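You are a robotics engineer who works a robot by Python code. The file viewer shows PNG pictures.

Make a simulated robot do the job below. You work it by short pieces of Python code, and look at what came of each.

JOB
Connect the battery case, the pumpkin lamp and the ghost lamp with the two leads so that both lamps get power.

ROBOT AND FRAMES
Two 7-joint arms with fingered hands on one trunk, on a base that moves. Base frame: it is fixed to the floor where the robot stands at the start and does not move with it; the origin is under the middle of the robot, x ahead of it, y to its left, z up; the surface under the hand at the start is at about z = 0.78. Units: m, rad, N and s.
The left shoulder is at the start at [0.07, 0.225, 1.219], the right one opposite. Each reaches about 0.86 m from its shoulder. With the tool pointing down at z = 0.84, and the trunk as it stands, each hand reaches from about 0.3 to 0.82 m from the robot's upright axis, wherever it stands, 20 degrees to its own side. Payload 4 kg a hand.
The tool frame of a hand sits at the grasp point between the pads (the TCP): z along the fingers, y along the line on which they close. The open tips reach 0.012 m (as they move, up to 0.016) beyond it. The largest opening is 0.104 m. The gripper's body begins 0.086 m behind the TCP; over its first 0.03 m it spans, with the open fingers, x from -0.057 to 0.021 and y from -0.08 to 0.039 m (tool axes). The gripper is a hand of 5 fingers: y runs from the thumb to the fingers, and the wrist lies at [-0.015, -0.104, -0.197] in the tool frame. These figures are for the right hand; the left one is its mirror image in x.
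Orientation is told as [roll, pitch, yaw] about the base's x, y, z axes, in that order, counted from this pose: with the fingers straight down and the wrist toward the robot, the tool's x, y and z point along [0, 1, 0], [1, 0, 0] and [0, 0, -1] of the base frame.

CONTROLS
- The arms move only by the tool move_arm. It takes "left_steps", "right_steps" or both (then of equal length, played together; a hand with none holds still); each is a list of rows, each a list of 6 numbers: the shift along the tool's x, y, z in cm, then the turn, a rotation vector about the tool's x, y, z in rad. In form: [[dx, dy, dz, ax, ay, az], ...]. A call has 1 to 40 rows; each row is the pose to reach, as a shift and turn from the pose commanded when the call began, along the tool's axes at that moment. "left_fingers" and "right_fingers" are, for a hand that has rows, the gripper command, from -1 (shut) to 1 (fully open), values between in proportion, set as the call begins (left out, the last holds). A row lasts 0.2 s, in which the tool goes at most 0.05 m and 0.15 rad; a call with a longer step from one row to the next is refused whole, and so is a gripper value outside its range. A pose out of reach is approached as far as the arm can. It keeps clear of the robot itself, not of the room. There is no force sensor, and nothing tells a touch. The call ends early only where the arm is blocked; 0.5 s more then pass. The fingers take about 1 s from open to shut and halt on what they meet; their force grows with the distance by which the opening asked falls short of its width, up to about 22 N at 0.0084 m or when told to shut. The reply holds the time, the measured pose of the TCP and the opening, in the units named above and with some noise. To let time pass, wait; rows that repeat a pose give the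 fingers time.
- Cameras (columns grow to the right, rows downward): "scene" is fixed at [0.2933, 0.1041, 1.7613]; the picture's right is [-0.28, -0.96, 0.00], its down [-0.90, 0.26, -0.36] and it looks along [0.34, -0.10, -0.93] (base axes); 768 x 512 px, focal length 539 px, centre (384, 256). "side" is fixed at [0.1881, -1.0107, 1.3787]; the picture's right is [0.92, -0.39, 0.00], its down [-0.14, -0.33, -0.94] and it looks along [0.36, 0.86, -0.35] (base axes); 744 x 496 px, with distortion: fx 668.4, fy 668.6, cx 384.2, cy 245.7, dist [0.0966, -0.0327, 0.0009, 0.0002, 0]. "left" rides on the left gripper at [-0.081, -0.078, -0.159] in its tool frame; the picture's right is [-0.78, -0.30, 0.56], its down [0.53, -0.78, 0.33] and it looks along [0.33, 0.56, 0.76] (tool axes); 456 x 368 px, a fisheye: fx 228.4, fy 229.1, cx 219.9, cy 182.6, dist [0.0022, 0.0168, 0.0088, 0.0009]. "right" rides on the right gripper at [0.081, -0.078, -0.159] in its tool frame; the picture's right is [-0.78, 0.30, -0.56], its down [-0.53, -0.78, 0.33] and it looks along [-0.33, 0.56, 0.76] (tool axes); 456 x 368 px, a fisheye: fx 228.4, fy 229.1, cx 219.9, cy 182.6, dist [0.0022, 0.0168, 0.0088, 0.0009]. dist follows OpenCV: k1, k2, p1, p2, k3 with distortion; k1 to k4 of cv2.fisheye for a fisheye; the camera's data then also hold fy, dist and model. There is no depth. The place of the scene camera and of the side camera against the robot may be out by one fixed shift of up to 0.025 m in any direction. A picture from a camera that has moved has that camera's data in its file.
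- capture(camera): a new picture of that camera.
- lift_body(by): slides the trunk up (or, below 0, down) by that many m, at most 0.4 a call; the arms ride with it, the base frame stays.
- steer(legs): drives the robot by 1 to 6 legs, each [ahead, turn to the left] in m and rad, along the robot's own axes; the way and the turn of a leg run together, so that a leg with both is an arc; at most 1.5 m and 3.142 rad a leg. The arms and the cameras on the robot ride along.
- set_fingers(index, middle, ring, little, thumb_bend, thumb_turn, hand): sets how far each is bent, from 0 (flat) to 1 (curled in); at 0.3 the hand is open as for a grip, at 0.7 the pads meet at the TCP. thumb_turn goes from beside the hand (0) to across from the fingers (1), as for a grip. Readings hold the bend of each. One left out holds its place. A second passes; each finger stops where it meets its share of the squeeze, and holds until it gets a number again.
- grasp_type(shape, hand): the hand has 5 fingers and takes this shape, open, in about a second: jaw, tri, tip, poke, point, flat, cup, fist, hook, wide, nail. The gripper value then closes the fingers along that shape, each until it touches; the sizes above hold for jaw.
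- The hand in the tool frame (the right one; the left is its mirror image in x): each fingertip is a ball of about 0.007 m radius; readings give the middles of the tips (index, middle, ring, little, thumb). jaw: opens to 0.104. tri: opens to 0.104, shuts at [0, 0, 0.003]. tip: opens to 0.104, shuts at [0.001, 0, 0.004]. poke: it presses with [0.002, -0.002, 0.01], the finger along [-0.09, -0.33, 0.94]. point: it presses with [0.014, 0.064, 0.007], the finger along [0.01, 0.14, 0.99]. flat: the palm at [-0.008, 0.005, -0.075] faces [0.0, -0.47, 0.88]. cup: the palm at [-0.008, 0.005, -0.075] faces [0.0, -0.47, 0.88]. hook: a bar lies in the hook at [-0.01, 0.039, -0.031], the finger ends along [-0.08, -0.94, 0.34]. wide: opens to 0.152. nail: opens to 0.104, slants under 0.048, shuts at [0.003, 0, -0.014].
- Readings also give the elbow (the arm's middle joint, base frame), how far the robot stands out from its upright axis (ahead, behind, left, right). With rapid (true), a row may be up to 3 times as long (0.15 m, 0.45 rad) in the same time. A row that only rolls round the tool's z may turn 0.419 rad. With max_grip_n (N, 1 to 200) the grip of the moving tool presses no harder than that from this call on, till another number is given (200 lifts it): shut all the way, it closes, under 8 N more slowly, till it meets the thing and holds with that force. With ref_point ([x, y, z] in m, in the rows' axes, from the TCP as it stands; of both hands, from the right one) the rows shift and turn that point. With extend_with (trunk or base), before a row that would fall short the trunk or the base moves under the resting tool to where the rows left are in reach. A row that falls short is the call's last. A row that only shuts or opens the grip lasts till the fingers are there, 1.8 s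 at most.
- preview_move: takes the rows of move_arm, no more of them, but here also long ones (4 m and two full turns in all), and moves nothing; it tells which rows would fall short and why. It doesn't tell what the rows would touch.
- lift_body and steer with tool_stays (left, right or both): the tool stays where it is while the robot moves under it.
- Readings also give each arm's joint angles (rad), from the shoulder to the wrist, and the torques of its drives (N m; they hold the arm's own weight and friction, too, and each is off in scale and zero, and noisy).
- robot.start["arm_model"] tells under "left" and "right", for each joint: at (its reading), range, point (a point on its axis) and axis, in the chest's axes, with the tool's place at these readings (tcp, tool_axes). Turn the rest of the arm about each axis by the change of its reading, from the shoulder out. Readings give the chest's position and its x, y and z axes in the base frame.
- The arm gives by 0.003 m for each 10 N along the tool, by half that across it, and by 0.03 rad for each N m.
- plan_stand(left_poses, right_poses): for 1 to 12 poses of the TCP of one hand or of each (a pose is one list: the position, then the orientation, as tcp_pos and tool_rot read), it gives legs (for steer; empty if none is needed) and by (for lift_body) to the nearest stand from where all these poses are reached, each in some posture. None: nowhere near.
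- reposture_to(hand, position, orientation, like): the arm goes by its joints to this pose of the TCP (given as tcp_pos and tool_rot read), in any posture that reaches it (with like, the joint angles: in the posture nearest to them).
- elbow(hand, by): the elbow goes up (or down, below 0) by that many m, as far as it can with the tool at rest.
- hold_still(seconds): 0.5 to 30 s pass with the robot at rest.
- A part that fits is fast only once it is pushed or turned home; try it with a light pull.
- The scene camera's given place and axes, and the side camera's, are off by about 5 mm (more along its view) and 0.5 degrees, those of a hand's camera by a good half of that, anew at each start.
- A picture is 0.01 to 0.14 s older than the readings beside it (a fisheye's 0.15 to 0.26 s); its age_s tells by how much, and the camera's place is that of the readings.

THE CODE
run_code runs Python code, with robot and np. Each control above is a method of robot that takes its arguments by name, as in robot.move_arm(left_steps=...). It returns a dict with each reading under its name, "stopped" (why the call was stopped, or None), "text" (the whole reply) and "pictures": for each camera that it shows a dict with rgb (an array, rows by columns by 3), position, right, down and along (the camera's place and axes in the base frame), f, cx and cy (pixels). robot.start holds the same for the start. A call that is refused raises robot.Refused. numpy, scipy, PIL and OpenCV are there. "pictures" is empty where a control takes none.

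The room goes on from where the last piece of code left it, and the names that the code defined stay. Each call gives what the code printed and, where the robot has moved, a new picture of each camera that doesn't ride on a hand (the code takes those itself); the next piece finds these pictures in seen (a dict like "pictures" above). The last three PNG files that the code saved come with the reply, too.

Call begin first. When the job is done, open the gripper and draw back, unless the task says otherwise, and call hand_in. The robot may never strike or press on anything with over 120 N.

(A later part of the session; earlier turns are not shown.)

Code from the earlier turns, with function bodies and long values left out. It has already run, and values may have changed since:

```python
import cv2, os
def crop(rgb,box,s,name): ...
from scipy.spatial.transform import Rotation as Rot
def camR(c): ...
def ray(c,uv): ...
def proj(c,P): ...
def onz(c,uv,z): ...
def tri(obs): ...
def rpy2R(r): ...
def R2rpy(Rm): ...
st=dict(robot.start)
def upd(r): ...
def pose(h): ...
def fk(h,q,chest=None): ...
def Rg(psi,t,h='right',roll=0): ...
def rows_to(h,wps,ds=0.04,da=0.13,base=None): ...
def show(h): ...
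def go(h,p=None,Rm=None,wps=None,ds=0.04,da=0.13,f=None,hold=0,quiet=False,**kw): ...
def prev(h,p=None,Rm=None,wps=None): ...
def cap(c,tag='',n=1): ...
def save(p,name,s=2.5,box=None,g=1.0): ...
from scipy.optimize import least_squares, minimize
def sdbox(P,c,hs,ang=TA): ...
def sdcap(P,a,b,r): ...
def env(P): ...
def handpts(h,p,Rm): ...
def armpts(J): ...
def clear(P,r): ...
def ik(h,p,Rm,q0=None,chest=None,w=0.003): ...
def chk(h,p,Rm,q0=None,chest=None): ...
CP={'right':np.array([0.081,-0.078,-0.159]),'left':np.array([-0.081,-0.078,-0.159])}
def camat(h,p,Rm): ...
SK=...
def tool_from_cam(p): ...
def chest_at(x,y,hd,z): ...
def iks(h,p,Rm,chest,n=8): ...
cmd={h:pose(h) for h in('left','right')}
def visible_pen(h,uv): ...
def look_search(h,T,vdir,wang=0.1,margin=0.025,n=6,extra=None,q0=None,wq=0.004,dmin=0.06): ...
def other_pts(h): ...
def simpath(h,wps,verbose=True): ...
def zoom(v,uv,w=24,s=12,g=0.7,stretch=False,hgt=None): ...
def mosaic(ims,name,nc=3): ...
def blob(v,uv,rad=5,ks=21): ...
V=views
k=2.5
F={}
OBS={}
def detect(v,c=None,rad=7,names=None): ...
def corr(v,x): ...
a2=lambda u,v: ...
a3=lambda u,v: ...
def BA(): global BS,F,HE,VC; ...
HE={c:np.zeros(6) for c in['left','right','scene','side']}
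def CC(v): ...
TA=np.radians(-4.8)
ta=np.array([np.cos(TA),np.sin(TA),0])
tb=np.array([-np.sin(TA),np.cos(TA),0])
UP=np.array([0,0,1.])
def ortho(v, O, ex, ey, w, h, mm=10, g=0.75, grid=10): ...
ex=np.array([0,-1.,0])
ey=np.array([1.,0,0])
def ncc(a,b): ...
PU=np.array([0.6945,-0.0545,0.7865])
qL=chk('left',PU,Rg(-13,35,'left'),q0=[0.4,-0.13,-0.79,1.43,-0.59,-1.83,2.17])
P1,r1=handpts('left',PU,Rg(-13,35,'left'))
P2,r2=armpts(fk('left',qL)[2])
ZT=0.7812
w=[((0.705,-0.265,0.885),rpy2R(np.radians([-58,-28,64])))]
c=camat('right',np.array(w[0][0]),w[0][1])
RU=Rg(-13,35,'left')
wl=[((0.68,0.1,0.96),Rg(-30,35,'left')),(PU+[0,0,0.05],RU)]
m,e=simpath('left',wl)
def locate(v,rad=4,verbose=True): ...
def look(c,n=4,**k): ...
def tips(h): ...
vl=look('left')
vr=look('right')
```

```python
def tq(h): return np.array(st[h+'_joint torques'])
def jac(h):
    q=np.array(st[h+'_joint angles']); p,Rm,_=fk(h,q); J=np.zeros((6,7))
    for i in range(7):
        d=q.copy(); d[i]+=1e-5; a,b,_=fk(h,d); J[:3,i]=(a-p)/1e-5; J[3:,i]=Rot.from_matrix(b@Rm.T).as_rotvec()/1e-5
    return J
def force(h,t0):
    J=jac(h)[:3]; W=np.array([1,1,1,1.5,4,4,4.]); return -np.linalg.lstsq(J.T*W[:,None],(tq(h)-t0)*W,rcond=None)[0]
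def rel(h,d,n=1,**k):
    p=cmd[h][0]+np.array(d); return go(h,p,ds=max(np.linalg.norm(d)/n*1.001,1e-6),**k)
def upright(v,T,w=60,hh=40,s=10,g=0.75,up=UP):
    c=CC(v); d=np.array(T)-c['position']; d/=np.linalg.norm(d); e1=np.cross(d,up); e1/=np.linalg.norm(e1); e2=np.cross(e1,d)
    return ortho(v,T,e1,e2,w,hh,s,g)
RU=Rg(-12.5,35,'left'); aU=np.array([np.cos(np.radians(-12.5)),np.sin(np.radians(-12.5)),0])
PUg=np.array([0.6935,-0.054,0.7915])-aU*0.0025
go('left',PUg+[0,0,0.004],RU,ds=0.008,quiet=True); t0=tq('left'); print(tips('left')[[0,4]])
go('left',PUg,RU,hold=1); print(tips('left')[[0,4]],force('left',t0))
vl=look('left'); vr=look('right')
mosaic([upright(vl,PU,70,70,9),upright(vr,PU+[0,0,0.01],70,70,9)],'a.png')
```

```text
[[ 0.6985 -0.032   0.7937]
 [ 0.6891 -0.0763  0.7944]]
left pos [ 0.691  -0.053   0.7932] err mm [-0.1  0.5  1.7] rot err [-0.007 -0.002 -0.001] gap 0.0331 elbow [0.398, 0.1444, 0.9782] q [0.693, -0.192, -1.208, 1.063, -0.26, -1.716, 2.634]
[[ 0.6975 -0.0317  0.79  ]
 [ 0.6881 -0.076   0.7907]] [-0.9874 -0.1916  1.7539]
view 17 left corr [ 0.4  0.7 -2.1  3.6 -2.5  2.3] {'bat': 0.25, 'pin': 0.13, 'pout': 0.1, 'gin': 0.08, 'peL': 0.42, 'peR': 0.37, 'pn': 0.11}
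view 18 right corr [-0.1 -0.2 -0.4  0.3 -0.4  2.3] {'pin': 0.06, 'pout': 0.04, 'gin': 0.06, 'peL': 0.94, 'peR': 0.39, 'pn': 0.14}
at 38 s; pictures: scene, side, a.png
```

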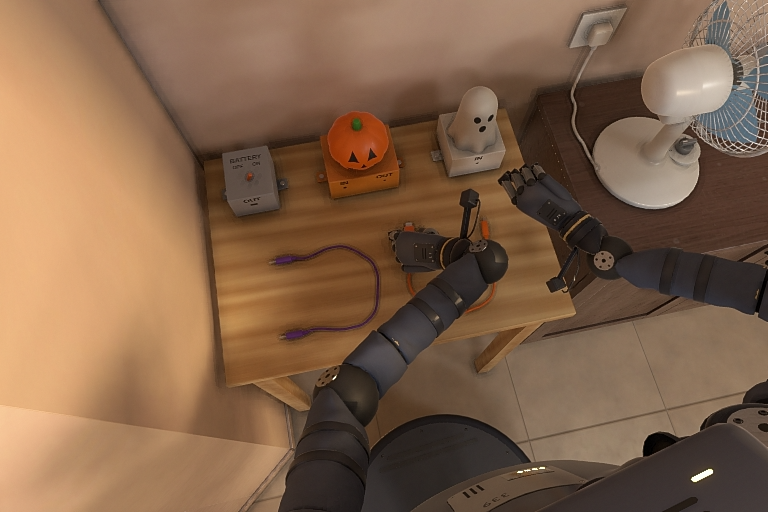

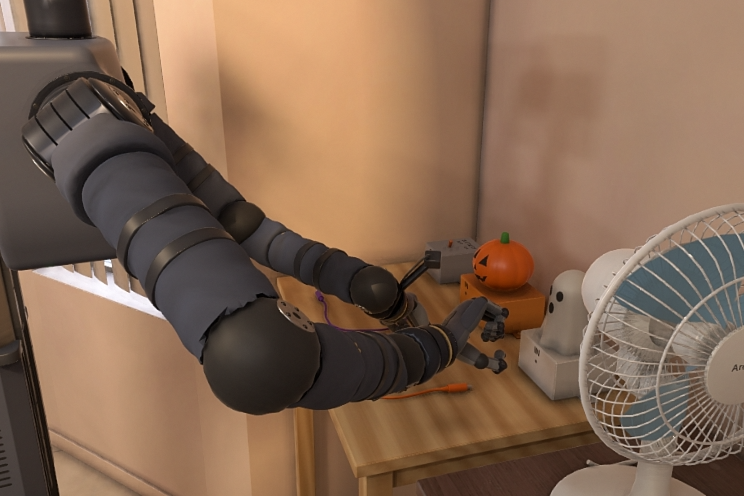

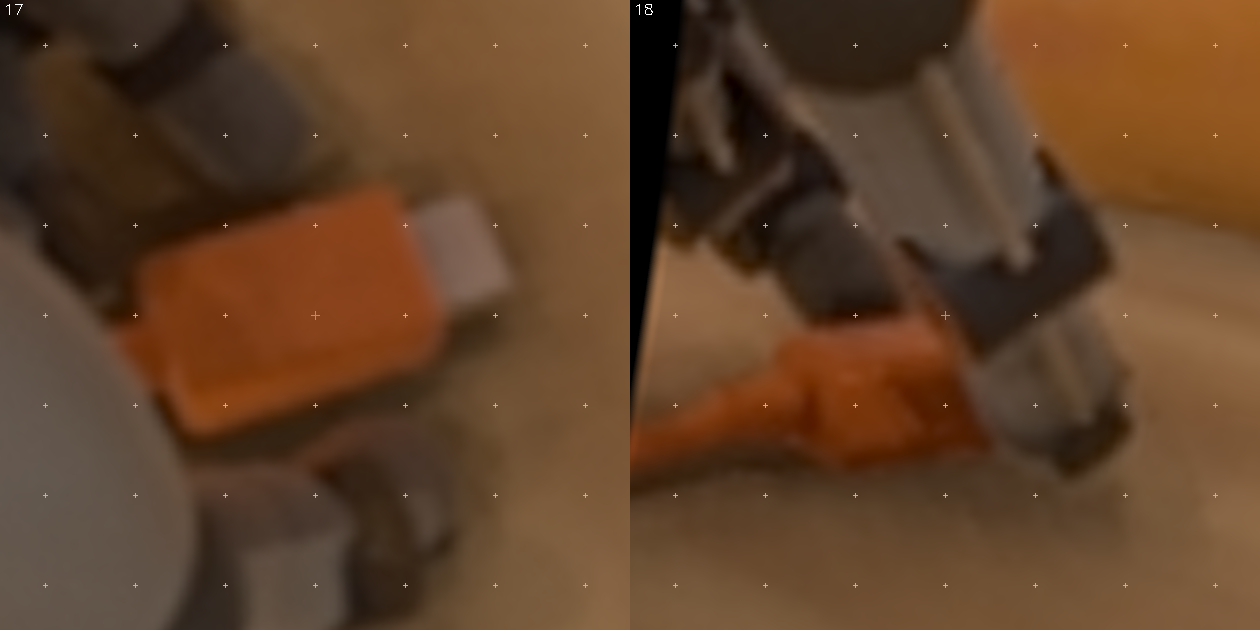

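```python
t0=tq('left')
rel('left',(0,0,-0.002),hold=1); print(tips('left')[[0,4]],force('left',t0))
go('left',cmd['left'][0],f=-1,hold=3,max_grip_n=200); print(st['left_fingertips'],tips('left')[[0,4]],force('left',t0))
vl=look('left'); vr=look('right')
mosaic([upright(vl,PU,70,70,9),upright(vr,PU+[0,0,0.01],70,70,9)],'a.png')
```

```text
left pos [ 0.6909 -0.0525  0.7927] err mm [-0.2  1.   3.2] rot err [-0.008 -0.003 -0.002] gap 0.0335 elbow [0.4026, 0.1475, 0.9773] q [0.705, -0.185, -1.229, 1.063, -0.232, -1.716, 2.649]
[[ 0.6974 -0.0312  0.7895]
 [ 0.6883 -0.0764  0.7908]] [-2.038  -0.5774  3.386 ]
left pos [ 0.6908 -0.053   0.7932] err mm [-0.3  0.5  3.7] rot err [-0.008 -0.007  0.   ] gap 0.0094 elbow [0.4026, 0.1475, 0.9773] q [0.707, -0.185, -1.229, 1.065, -0.234, -1.719, 2.649]
[[0.0001, 0.0146, 0.0052], [0.0088, -0.004, -0.0474], [0.0256, -0.0071, -0.055], [0.0365, -0.0075, -0.0623], [-0.0013, -0.0139, 0.0038]] [[ 0.6968 -0.0394  0.7888]
 [ 0.691  -0.0673  0.7909]] [-1.8499 -0.2006  4.6898]
view 19 left corr [ 0.4  1.1 -1.8  0.9 -1.6  2.4] {'bat': 0.13, 'pin': 0.09, 'pout': 0.04, 'gin': 0.07, 'peL': 0.39, 'peR': 0.34, 'pn': 0.12}
view 20 right corr [-0.2 -0.4 -0.2  0.1 -0.5  2. ] {'pin': 0.06, 'pout': 0.06, 'gin': 0.06, 'peL': 0.85, 'peR': 0.37, 'pn': 0.11}
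at 40 s; pictures: scene, side, a.png
```

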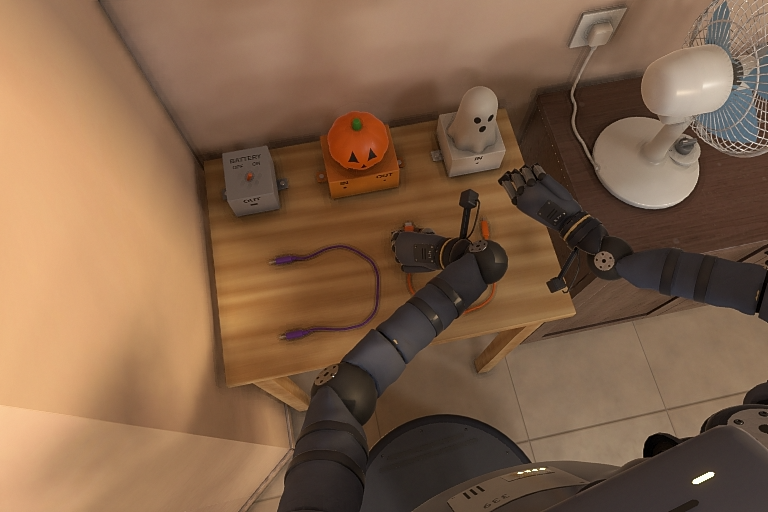

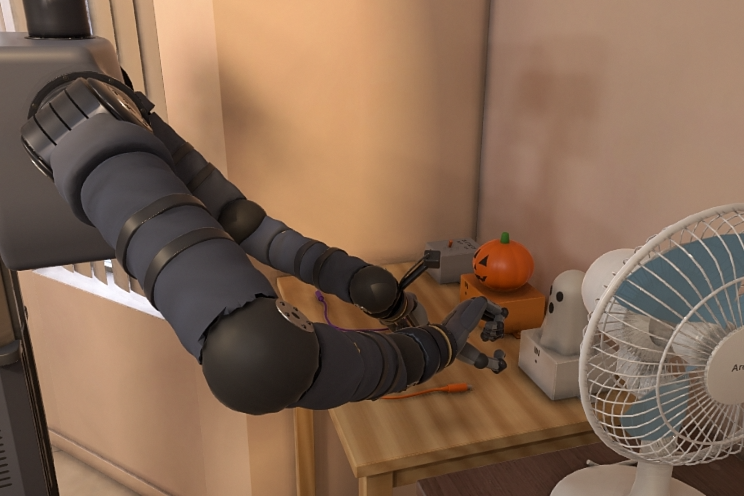

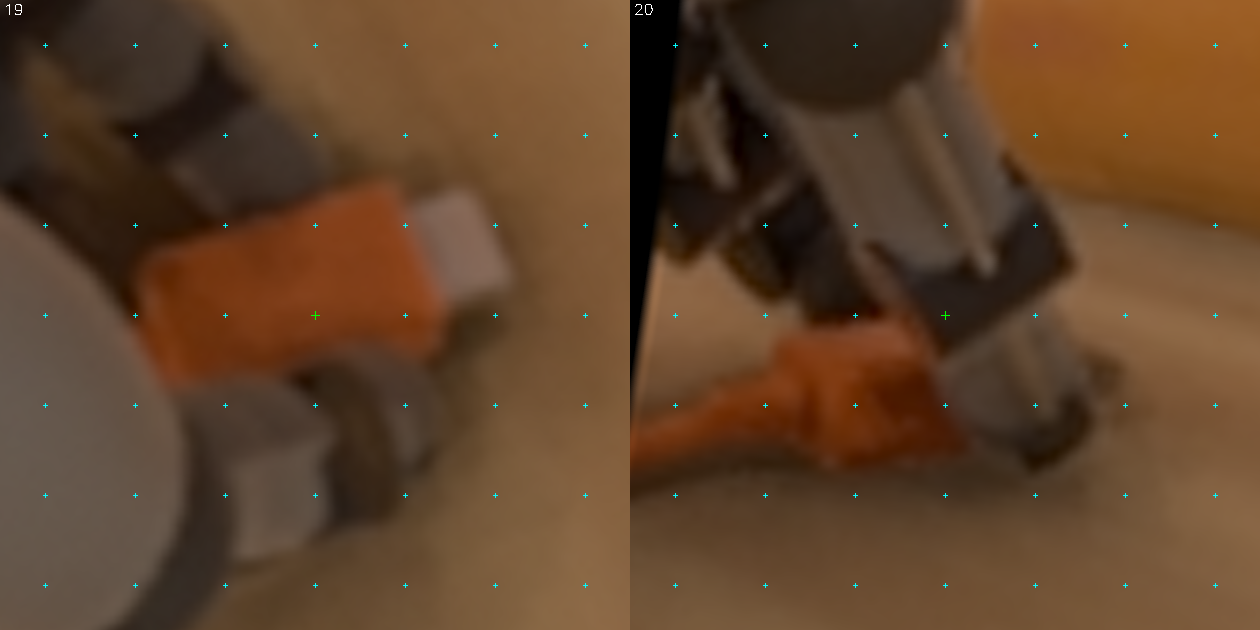

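```python
rel('left',(0,0,0.04),n=6,hold=1); print(st['left_fingertips'],tips('left')[[0,4]])
vl=look('left'); vr=look('right')
T=tips('left')[[0,4]].mean(0)
mosaic([upright(vl,T,70,70,9),upright(vr,T,70,70,9)],'a.png'); save(vr,'b.png')
```

```text
left pos [ 0.6922 -0.0537  0.8281] err mm [ 1.1 -0.2 -1.4] rot err [-0.005 -0.002  0.001] gap 0.0131 elbow [0.4343, 0.1635, 1.0101] q [0.859, -0.134, -1.384, 1.168, 0.005, -1.822, 2.728]
[[-0.0001, 0.0147, 0.0044], [0.0094, -0.0034, -0.0591], [0.0245, -0.0045, -0.0654], [0.0365, -0.0057, -0.0698], [-0.001, -0.0125, 0.003]] [[ 0.6979 -0.0399  0.8245]
 [ 0.692  -0.0665  0.8263]]
view 21 left corr [-0.3  0.3 -1.6  3.1 -3.3  1.6] {'bat': 0.37, 'pin': 0.14, 'pout': 0.02, 'gin': 0.05, 'peL': 0.47, 'peR': 0.36, 'pn': 0.08}
view 22 right corr [-0.2 -0.4 -0.1 -0.2 -0.4  1.9] {'pout': 0.1, 'gin': 0.06, 'peL': 0.55, 'peR': 0.43, 'pn': 0.17}
at 42 s; pictures: scene, side, a.png, b.png
```

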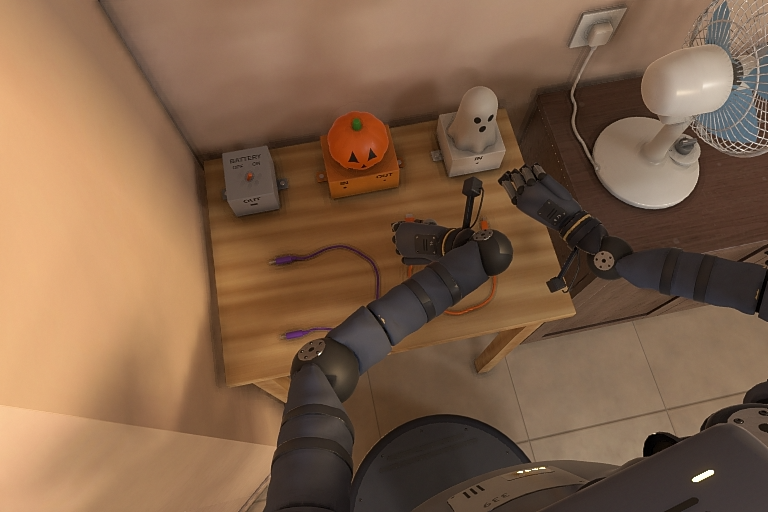

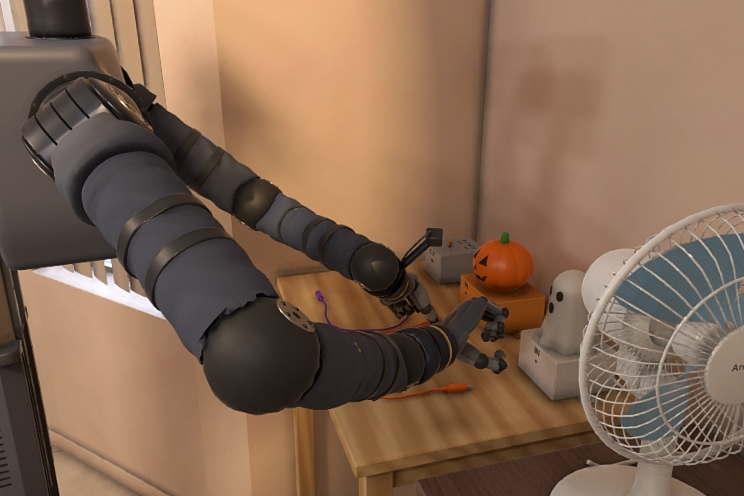

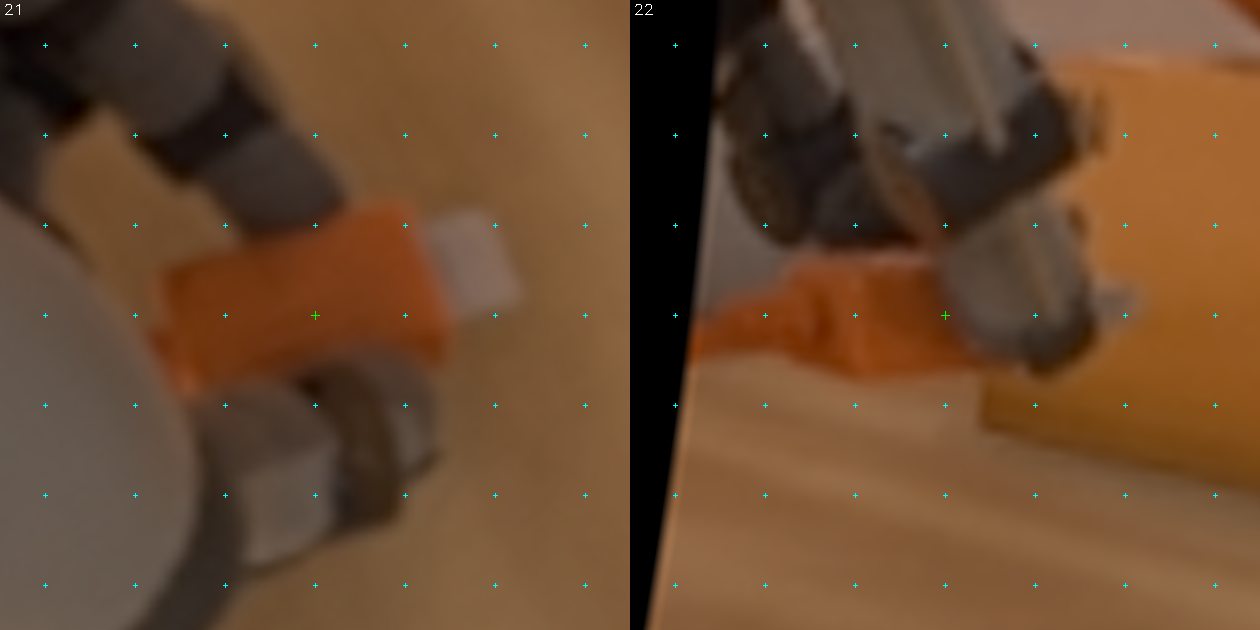

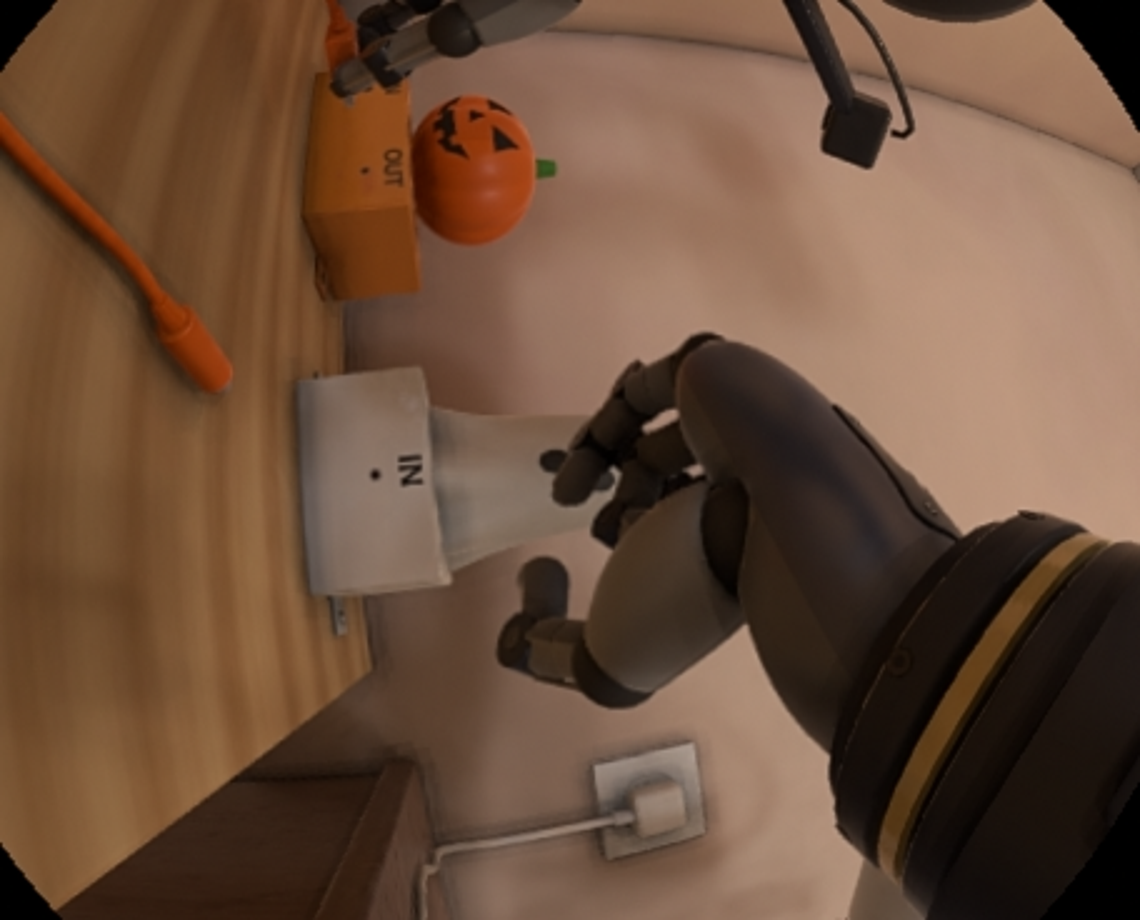

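```python
upd(robot.elbow(hand='left',by=-0.07)); show('left')
RI=Rg(-4.8,35,'left')
go('left',(0.72,0.08,0.845),Rg(-10,35,'left'),ds=0.02); chk('left',*pose('left'))
if st['left_elbow'][2]>0.965: upd(robot.elbow(hand='left',by=0.945-st['left_elbow'][2])); show('left')
PI=SK['bat']-ta*0.027+UP*0.005
simpath('left',[(PI-ta*0.02,RI)])
qL=chk('left',PI,RI)
P1,r1=handpts('left',PI,RI);P2,r2=armpts(fk('left',qL)[2])
res=look_search('right',SK['bat']-ta*0.005,-tb-ta*0.35+UP*0.15,wang=0.2,n=8,extra=(np.r_[P1,P2],np.r_[r1,r2]),margin=0.025,wq=0.006)
```

```text
left pos [ 0.692  -0.054   0.8279] err mm [ 0.9 -0.5 -1.6] rot err [-0.005 -0.    -0.001] gap 0.0136 elbow [0.3934, 0.1416, 0.9738] q [0.67, -0.199, -1.1, 1.169, -0.349, -1.789, 2.513]
left pos [0.721  0.0811 0.8459] err mm [1.  1.1 0.9] rot err [-0.006  0.002 -0.005] gap 0.0137 elbow [0.4178, 0.2658, 0.9844] q [0.737, 0.175, -1.122, 1.473, -0.129, -1.808, 2.506]
left ik err 0.0 q [ 0.74  0.18 -1.12  1.47 -0.13 -1.81  2.5 ] elb [0.4152 0.265  0.9824] hand (0.0552, 'table', 12) arm (0.0318, 'left', 4)
left pos [0.7207 0.0809 0.8457] err mm [0.7 0.9 0.7] rot err [-0.001  0.005 -0.005] gap 0.0114 elbow [0.3728, 0.2286, 0.9476] q [0.56, 0.058, -0.855, 1.473, -0.41, -1.751, 2.285]
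left 6 rows ik 0.0 hand (0.0228, 'bat', 11, 'row', 5) arm (0.0023, 'left', 4, 'row', 5) other (0.198, 'row', 0) q [ 0.59  0.26 -0.7   1.36 -0.29 -1.54  2.25] elb [0.38 0.3  0.96]
left ik err 0.0 q [ 0.64  0.23 -0.7   1.26 -0.28 -1.5   2.25] elb [0.3952 0.2875 0.9694] hand (0.0028, 'bat', 11) arm (0.0111, 'left', 4)
0.0202 q [ 0.9   0.22 -1.37  1.24 -1.35 -0.7   1.16] p [0.829 0.046 0.987] [-87. -31.  84.] cam [0.664 0.036 0.883] d 0.251 ang 16 cl 0.022 [49. 20.] elb [ 0.45 -0.28  1.02]
0.0454 q [ 0.46  0.4  -0.93  1.7  -2.4  -0.38  1.31] p [0.698 0.022 1.045] [-115.  -11.  102.] cam [ 0.601 -0.05   0.892] d 0.356 ang 15 cl 0.022 [50. 20.] elb [ 0.34 -0.34  0.95]
0.0199 q [ 0.9   0.24 -1.36  1.15 -1.74 -0.66  1.49] p [0.83  0.049 0.993] [-95. -30.  95.] cam [0.681 0.016 0.872] d 0.254 ang 10 cl 0.022 [49. 20.] elb [ 0.45 -0.28  1.02]
0.0206 q [ 0.88  0.22 -1.34  1.26 -1.26 -0.7   1.06] p [0.828 0.044 0.985] [-85. -31.  80.] cam [0.659 0.041 0.888] d 0.251 ang 18 cl 0.023 [50. 20.] elb [ 0.44 -0.28  1.02]
0.027 q [ 0.62  0.09 -1.18  1.31 -0.72 -1.23  1.3 ] p [ 0.75  -0.009  0.824] [-17. -36.   3.] cam [0.604 0.107 0.881] d 0.251 ang 37 cl 0.023 [50. 20.] elb [ 0.39 -0.24  0.95]
0.2733 q [ 0.46  1.34 -1.61  1.87 -0.61 -0.5   0.79] p [ 0.466 -0.406  0.694] [-38.  15.  60.] cam [ 0.298 -0.373  0.787] d 0.793 ang 20 cl 0.019 [387.  18.] elb [ 0.23 -0.54  1.13]
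0.0263 q [ 0.67  0.07 -1.26  1.26 -0.7  -1.29  1.36] p [ 0.751 -0.003  0.824] [-18. -38.   2.] cam [0.607 0.118 0.876] d 0.243 ang 39 cl 0.022 [50. 20.] elb [ 0.4  -0.23  0.96]
0.013 q [ 0.82  0.05 -1.31  0.97  2.21 -0.74  1.74] p [0.624 0.223 0.867] [-148.   69.  123.] cam [0.716 0.052 0.875] d 0.206 ang 10 cl 0.019 [20. 79.] elb [ 0.43 -0.22  1.  ]
at 47 s; pictures: scene, side
```

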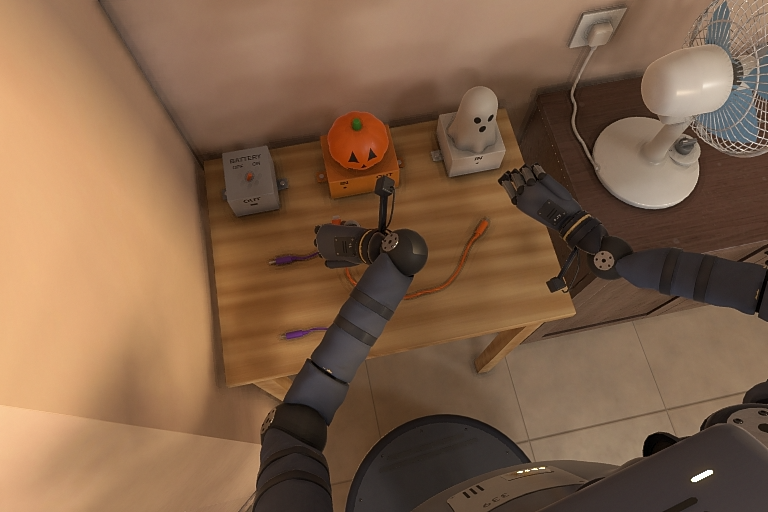

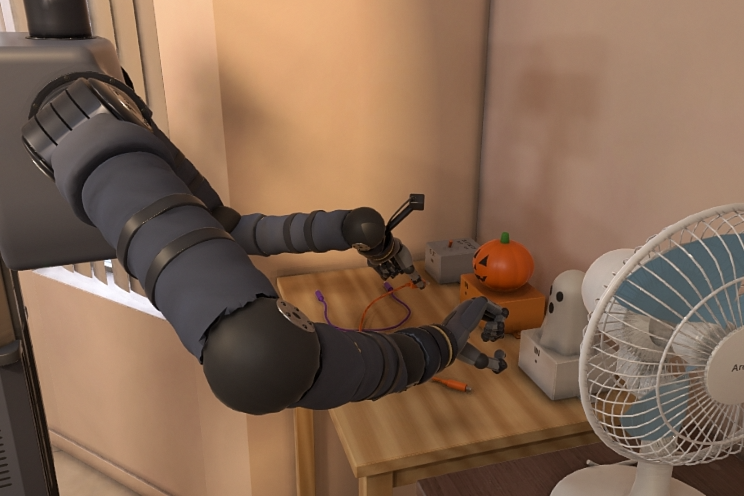

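```python
def vline(obs):
    A=[];b=[]
    for v,uv in obs:
        c=CC(v); d=ray(c,uv); n=np.array([-d[1],d[0]]); n/=np.linalg.norm(n); A.append(n); b.append(n@c['position'][:2])
    x=np.linalg.lstsq(np.array(A),np.array(b),rcond=None)[0]; return x,np.array(A)@x-b
x,r_=vline([(V[3],(648/k,80/k)),(V[5],(560/k,120/k)),(V[7],(400/k,150/k)),(V[8],(500/k,215/k)),(V[15],(617/k,40/k)),(V[1],(235/k,85/k)),(V[14],(483,100))]); print(x,r_,np.r_[x,0]@ta,np.r_[x,0]@tb)
for uv in [(226,386),(204,162),(576,315)]:
    p=onz(CC(V[13]),uv,ZT); print(p,p@ta,p@tb)
res=look_search('right',SK['bat']-ta*0.005,-tb-ta*0.35+UP*0.15,wang=0.2,n=3,extra=(np.r_[P1,P2],np.r_[r1,r2]),margin=0.045,wq=0.006,q0=[0.9,0.24,-1.36,1.15,-1.74,-0.66,1.49])
```

```text
[0.9926 0.323 ] [-0.0022 -0.0034  0.0019 -0.0002  0.      0.0031  0.0008] 0.9620553022458123 0.4049095208509634
[0.5057 0.3482 0.7812] 0.47478929960288063 0.3893064502176075
[0.9728 0.3074 0.7812] 0.9436452321933921 0.38767200188681505
[ 0.447  -0.3031  0.7812] 0.47079565184162864 -0.2646425711849092
0.0282 q [ 0.94  0.36 -1.39  1.28 -1.81 -0.6   1.56] p [0.818 0.027 1.013] [-97. -26. 100.] cam [ 0.677 -0.024  0.889] d 0.293 ang 8 cl 0.041 [49. 20.] elb [ 0.44 -0.33  1.04]
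0.0276 q [ 0.94  0.37 -1.43  1.27 -1.84 -0.68  1.58] p [0.811 0.025 1.01 ] [-100.  -26.  102.] cam [ 0.676 -0.025  0.88 ] d 0.293 ang 7 cl 0.043 [50. 20.] elb [ 0.44 -0.33  1.04]
0.1199 q [ 0.58  0.21 -1.62  1.54 -2.14 -0.15  2.29] p [0.438 0.234 0.799] [-35. -41. 109.] cam [0.326 0.075 0.81 ] d 0.515 ang 50 cl 0.04 [310. 349.] elb [ 0.37 -0.28  0.95]
at 47 s; pictures: none, as the robot has not moved
```

```python
def W(a,b,z): return ta*a+tb*b+UP*z
def env(P):
    d={}
    d['table']=sdbox(P,W(0.708,0.062,ZT-0.2),(0.237,0.328,0.2),TA)
    d['bat']=sdbox(P,W(0.8027+0.052,0.2908,ZT+0.035),(0.052,0.044,0.035),TA)
    d['sw']=sdcap(P,W(0.845,0.29,0.85),W(0.845,0.283,0.868),0.005)
    d['pbox']=sdbox(P,W(0.8027+0.055,0.072,ZT+0.035),(0.055,0.07,0.035),TA)
    d['pump']=np.minimum(sdcap(P,W(0.856,0.072,0.892),W(0.856,0.072,0.893),0.055),sdcap(P,W(0.856,0.072,0.9),W(0.856,0.072,0.95),0.01))
    d['gbox']=sdbox(P,W(0.8027+0.05,-0.157,ZT+0.035),(0.05,0.055,0.035),TA)
    d['ghost']=sdcap(P,W(0.853,-0.157,0.86),W(0.853,-0.157,0.94),0.038)
    d['back']=0.96-P@ta
    n=np.array([0.8,0.6,0]); d['left']=np.maximum(0.403-P@tb,-((P-np.array([0.41,0.37,0]))@n))
    d['fan']=np.minimum(sdcap(P,(0.70,-0.50,1.07),(0.66,-0.56,1.07),0.07),np.minimum(sdcap(P,(0.64,-0.64,1.08),(0.64,-0.64,1.081),0.18),sdcap(P,(0.69,-0.55,0.8),(0.69,-0.55,1.0),0.11)))
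    d['cab']=sdbox(P,(0.72,-0.8,0.4),(0.24,0.42,0.42),TA)
    return d
def tuck(h='left',z=0.94):
    if st[h+'_elbow'][2]>z+0.008: upd(robot.elbow(hand=h,by=z-st[h+'_elbow'][2]))
    print('elbow',st[h+'_elbow'],clear(*armpts(fk(h,st[h+'_joint angles'])[2])))
go('left',(0.75,0.16,0.835),Rg(-7,35,'left'),ds=0.02); tuck(z=0.935)
go('left',PI-ta*0.02,RI,ds=0.02); tuck(z=0.94)
_,qq,pR,RR=res[0]
w=[((0.70,-0.13,0.98),rpy2R(np.radians([-80,-28,85]))),(pR+np.array([-0.005,0.005,0]),rpy2R(np.radians([-97,-24,103])))]
m,e=simpath('right',w); print(proj(camat('right',*w[-1]),SK['bat']))
```

```text
left pos [0.7507 0.16   0.8357] err mm [0.7 0.  0.7] rot err [-0.004  0.004 -0.003] gap 0.0121 elbow [0.3764, 0.2677, 0.9501] q [0.559, 0.169, -0.747, 1.445, -0.36, -1.646, 2.25]
elbow [0.3648, 0.2512, 0.9415] (0.0585, 'left', 4)
left pos [0.7793 0.2257 0.827 ] err mm [ 1.9 -0.8 -0.4] rot err [-0.006  0.001 -0.002] gap 0.0134 elbow [0.37, 0.28, 0.9478] q [0.541, 0.188, -0.571, 1.363, -0.394, -1.511, 2.159]
elbow [0.37, 0.28, 0.9478] (0.0323, 'left', 4)
right 13 rows ik 0.0 hand (0.0527, 'pump', 14, 'row', 12) arm (0.0815, 'cab', 10, 'row', 0) other (0.043, 'row', 12) q [ 1.    0.41 -1.5   1.32 -1.78 -0.64  1.57] elb [ 0.45 -0.34  1.05]
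[54.0182 40.3661]
at 51 s; pictures: scene, side
```

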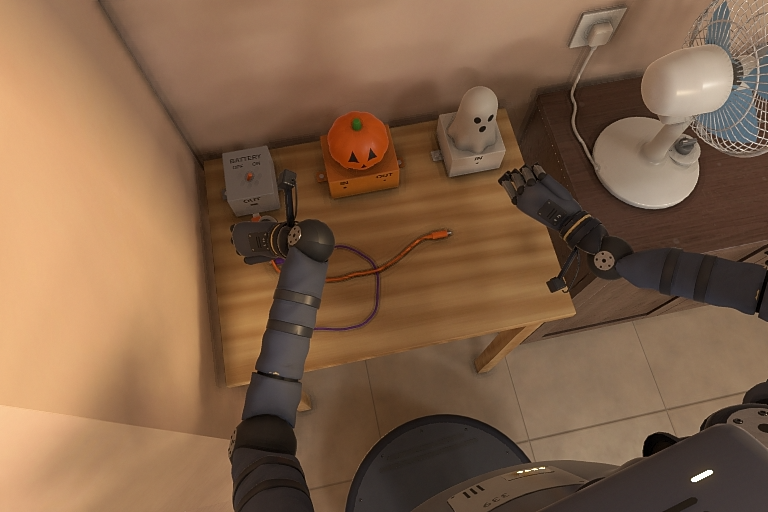

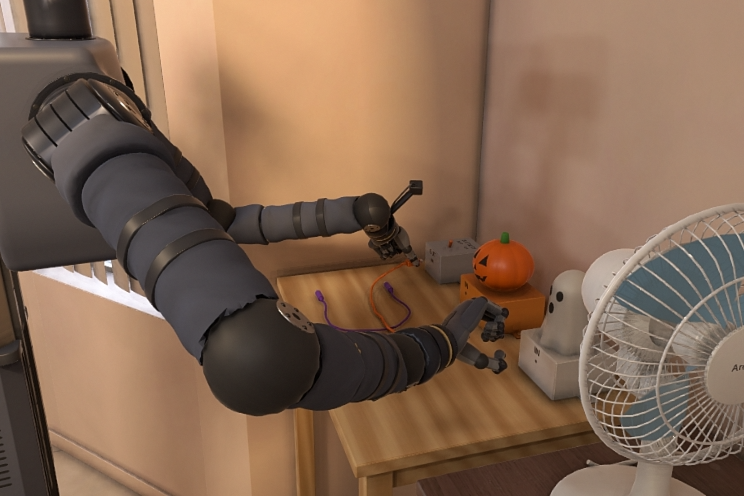

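```python
go('right',wps=w,hold=1); chk('right',*pose('right'))
vl=look('left',n=6); vr=look('right',n=6)
T=SK['bat']-ta*0.025
save(vl,'a.png');save(vr,'b.png')
mosaic([upright(vl,T,90,70,9),upright(vr,T,90,70,9)],'c.png')
```

```text
right pos [0.8052 0.0297 1.0118] err mm [-1.  -0.5  2.1] rot err [-0.003 -0.002  0.004] gap 0.0216 elbow [0.4503, -0.3362, 1.0488] q [0.99, 0.403, -1.484, 1.321, -1.805, -0.625, 1.585]
right ik err 0.0 q [ 0.99  0.41 -1.48  1.33 -1.8  -0.62  1.58] elb [ 0.4496 -0.3383  1.0508] hand (0.055, 'pump', 14) arm (0.1129, 'fan', 4)
view 23 left corr [-0.3  1.3 -0.1 -1.7 -0.4  0.4] {'bat': 0.04}
view 24 right corr [ 0.2 -0.4  0.1 -0.1  0.6  1. ] {'bat': 0.05, 'peL': 0.2, 'peR': 0.16, 'pn': 0.72}
at 57 s; pictures: scene, side, a.png, b.png, c.png
```

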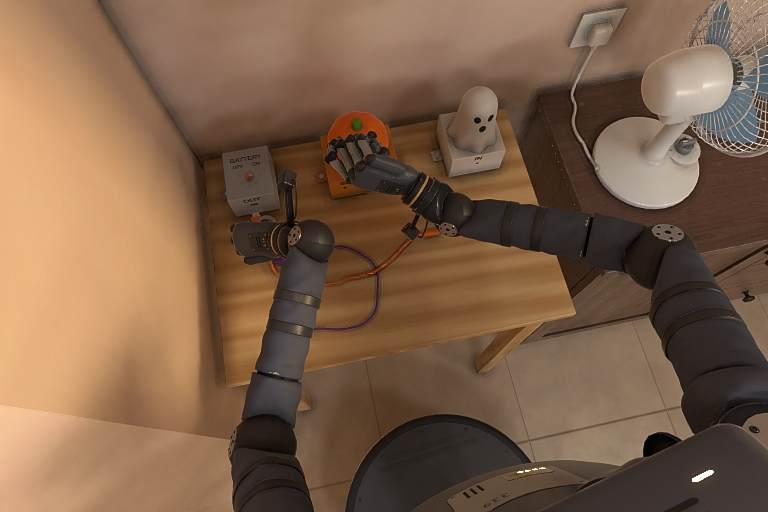

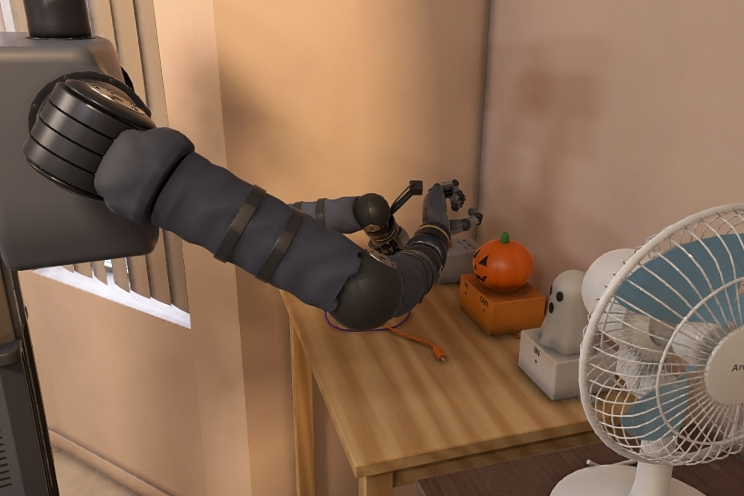

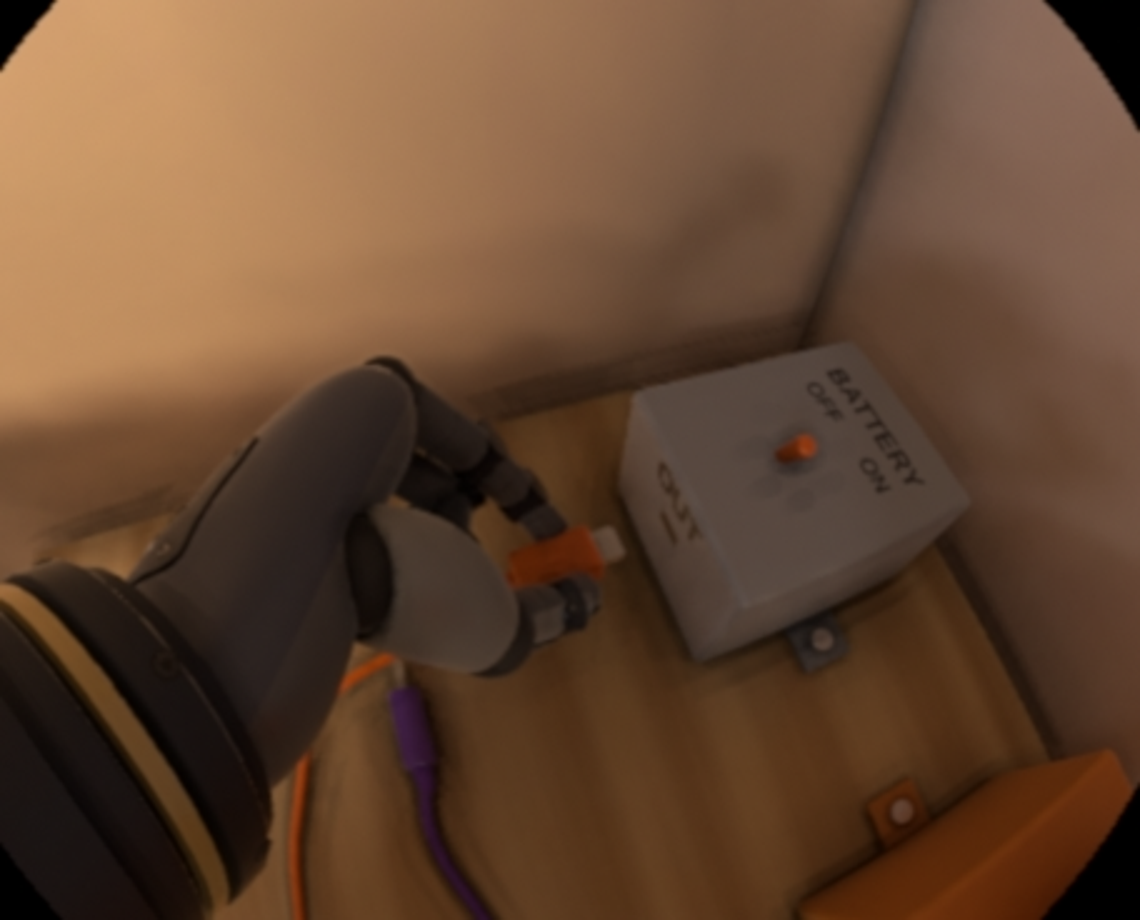

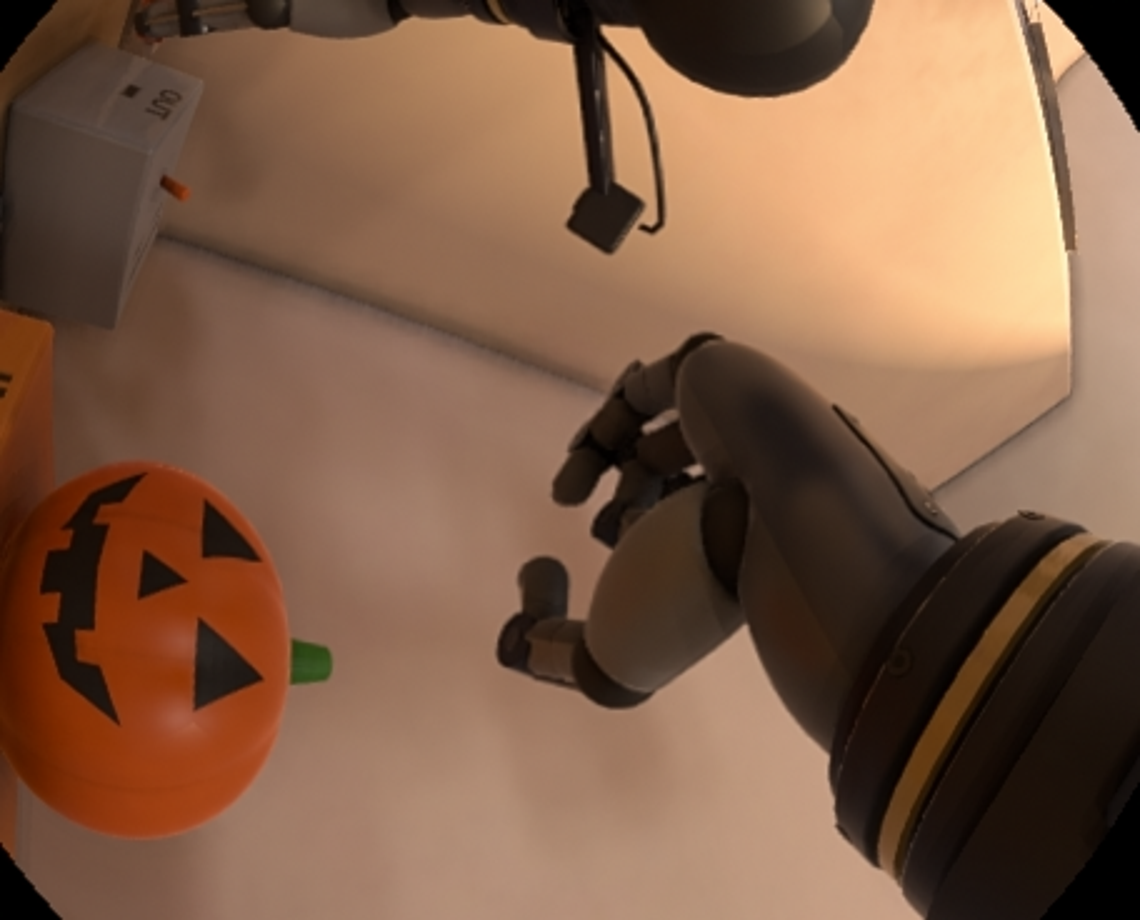

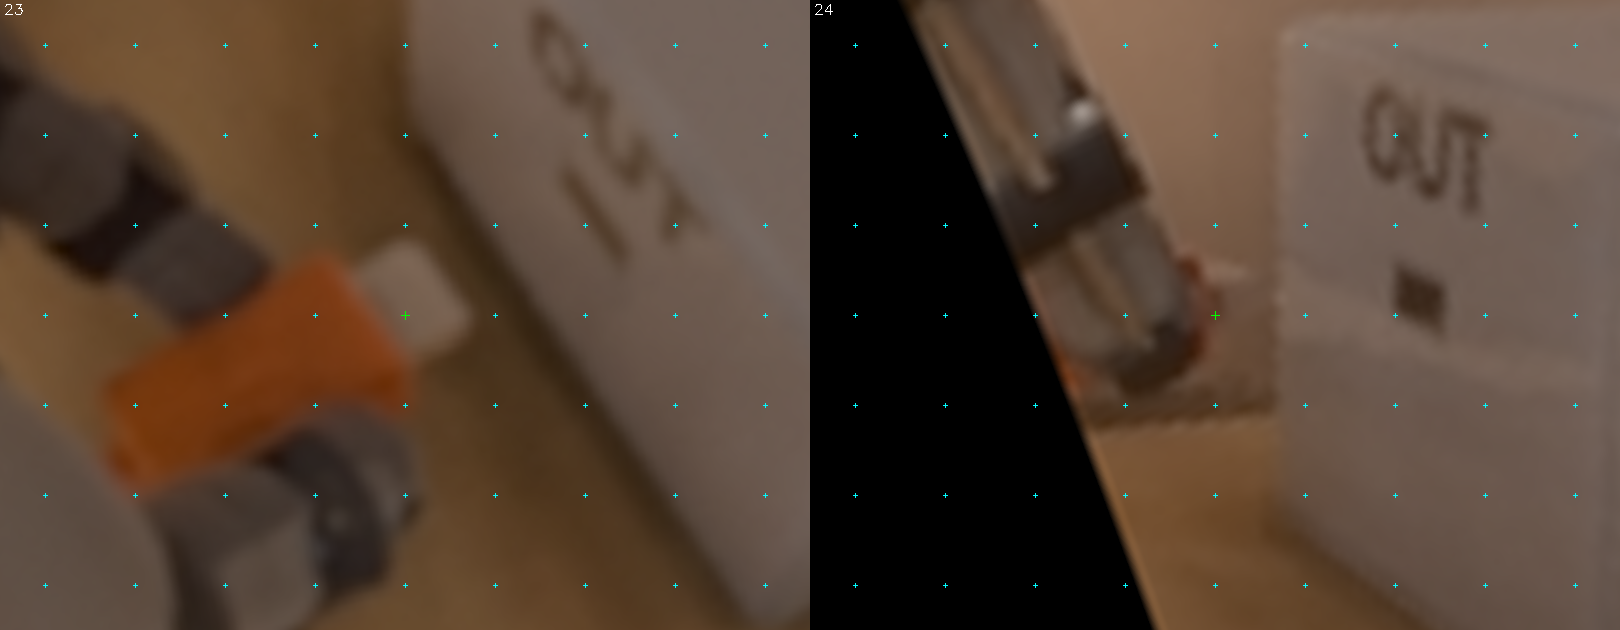

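```python
def pivot_cam(h,rv,shift=(0,0,0)):
    p,Rm=cmd[h]; C=p+Rm@CP[h]; D=Rot.from_rotvec(rv).as_matrix(); R2=D@Rm
    return (C+np.array(shift)-R2@CP[h],R2)
w=[pivot_cam('right',np.radians(20)*UP,(0.035,-0.045,-0.025))]
m,e=simpath('right',w); c=camat('right',*w[-1]); print(c['position'],proj(c,SK['bat']),proj(c,SK['bat']-ta*0.07))
if m>0.025 and e<0.002:
    go('right',wps=w,hold=1,ds=0.02,da=0.08); vr=look('right',n=6); save(vr,'b.png')
    mosaic([upright(vl,T,90,70,9),upright(vr,T,90,70,9)],'c.png')
```

```text
right 3 rows ik 0.0 hand (0.0224, 'pump', 14, 'row', 2) arm (0.0656, 'ghost', 10, 'row', 2) other (0.048, 'row', 0) q [ 1.18  0.33 -1.84  0.96 -2.18 -0.97  2.31] elb [ 0.48 -0.31  1.09]
[ 0.7039 -0.0779  0.8619] [59.0942 92.208 ] [77.8149 39.5668]
at 57 s; pictures: none, as the robot has not moved
```

```python
w=[pivot_cam('right',np.radians(20)*UP,(0.028,-0.04,-0.008))]
m,e=simpath('right',w); c=camat('right',*w[-1]); print(c['position'],proj(c,SK['bat']),proj(c,SK['bat']-ta*0.07))
if m>0.025 and e<0.002:
    go('right',wps=w,hold=1,ds=0.02,da=0.08); vr=look('right',n=6); save(vr,'b.png')
    mosaic([upright(vl,T,90,70,9),upright(vr,T,90,70,9)],'c.png')
```

```text
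right 3 rows ik 0.0 hand (0.0402, 'pump', 14, 'row', 2) arm (0.0744, 'ghost', 10, 'row', 2) other (0.046, 'row', 0) q [ 1.2   0.36 -1.82  1.06 -2.16 -0.91  2.27] elb [ 0.48 -0.33  1.1 ]
[ 0.6969 -0.0729  0.8789] [44.8016 94.7836] [62.1495 40.88  ]
right pos [0.8052 0.0328 1.0008] err mm [ 0.9 -0.6 -0.9] rot err [ 0.002 -0.001  0.002] gap 0.0216 elbow [0.4795, -0.3281, 1.0994] q [1.196, 0.37, -1.812, 1.058, -2.176, -0.915, 2.278]
view 25 right corr [-1.1  0.5 -0.8 -0.8 -1.3 -0.2] {'peL': 1.17, 'peR': 0.03, 'pn': 1.8}
at 59 s; pictures: scene, side, b.png, c.png
```

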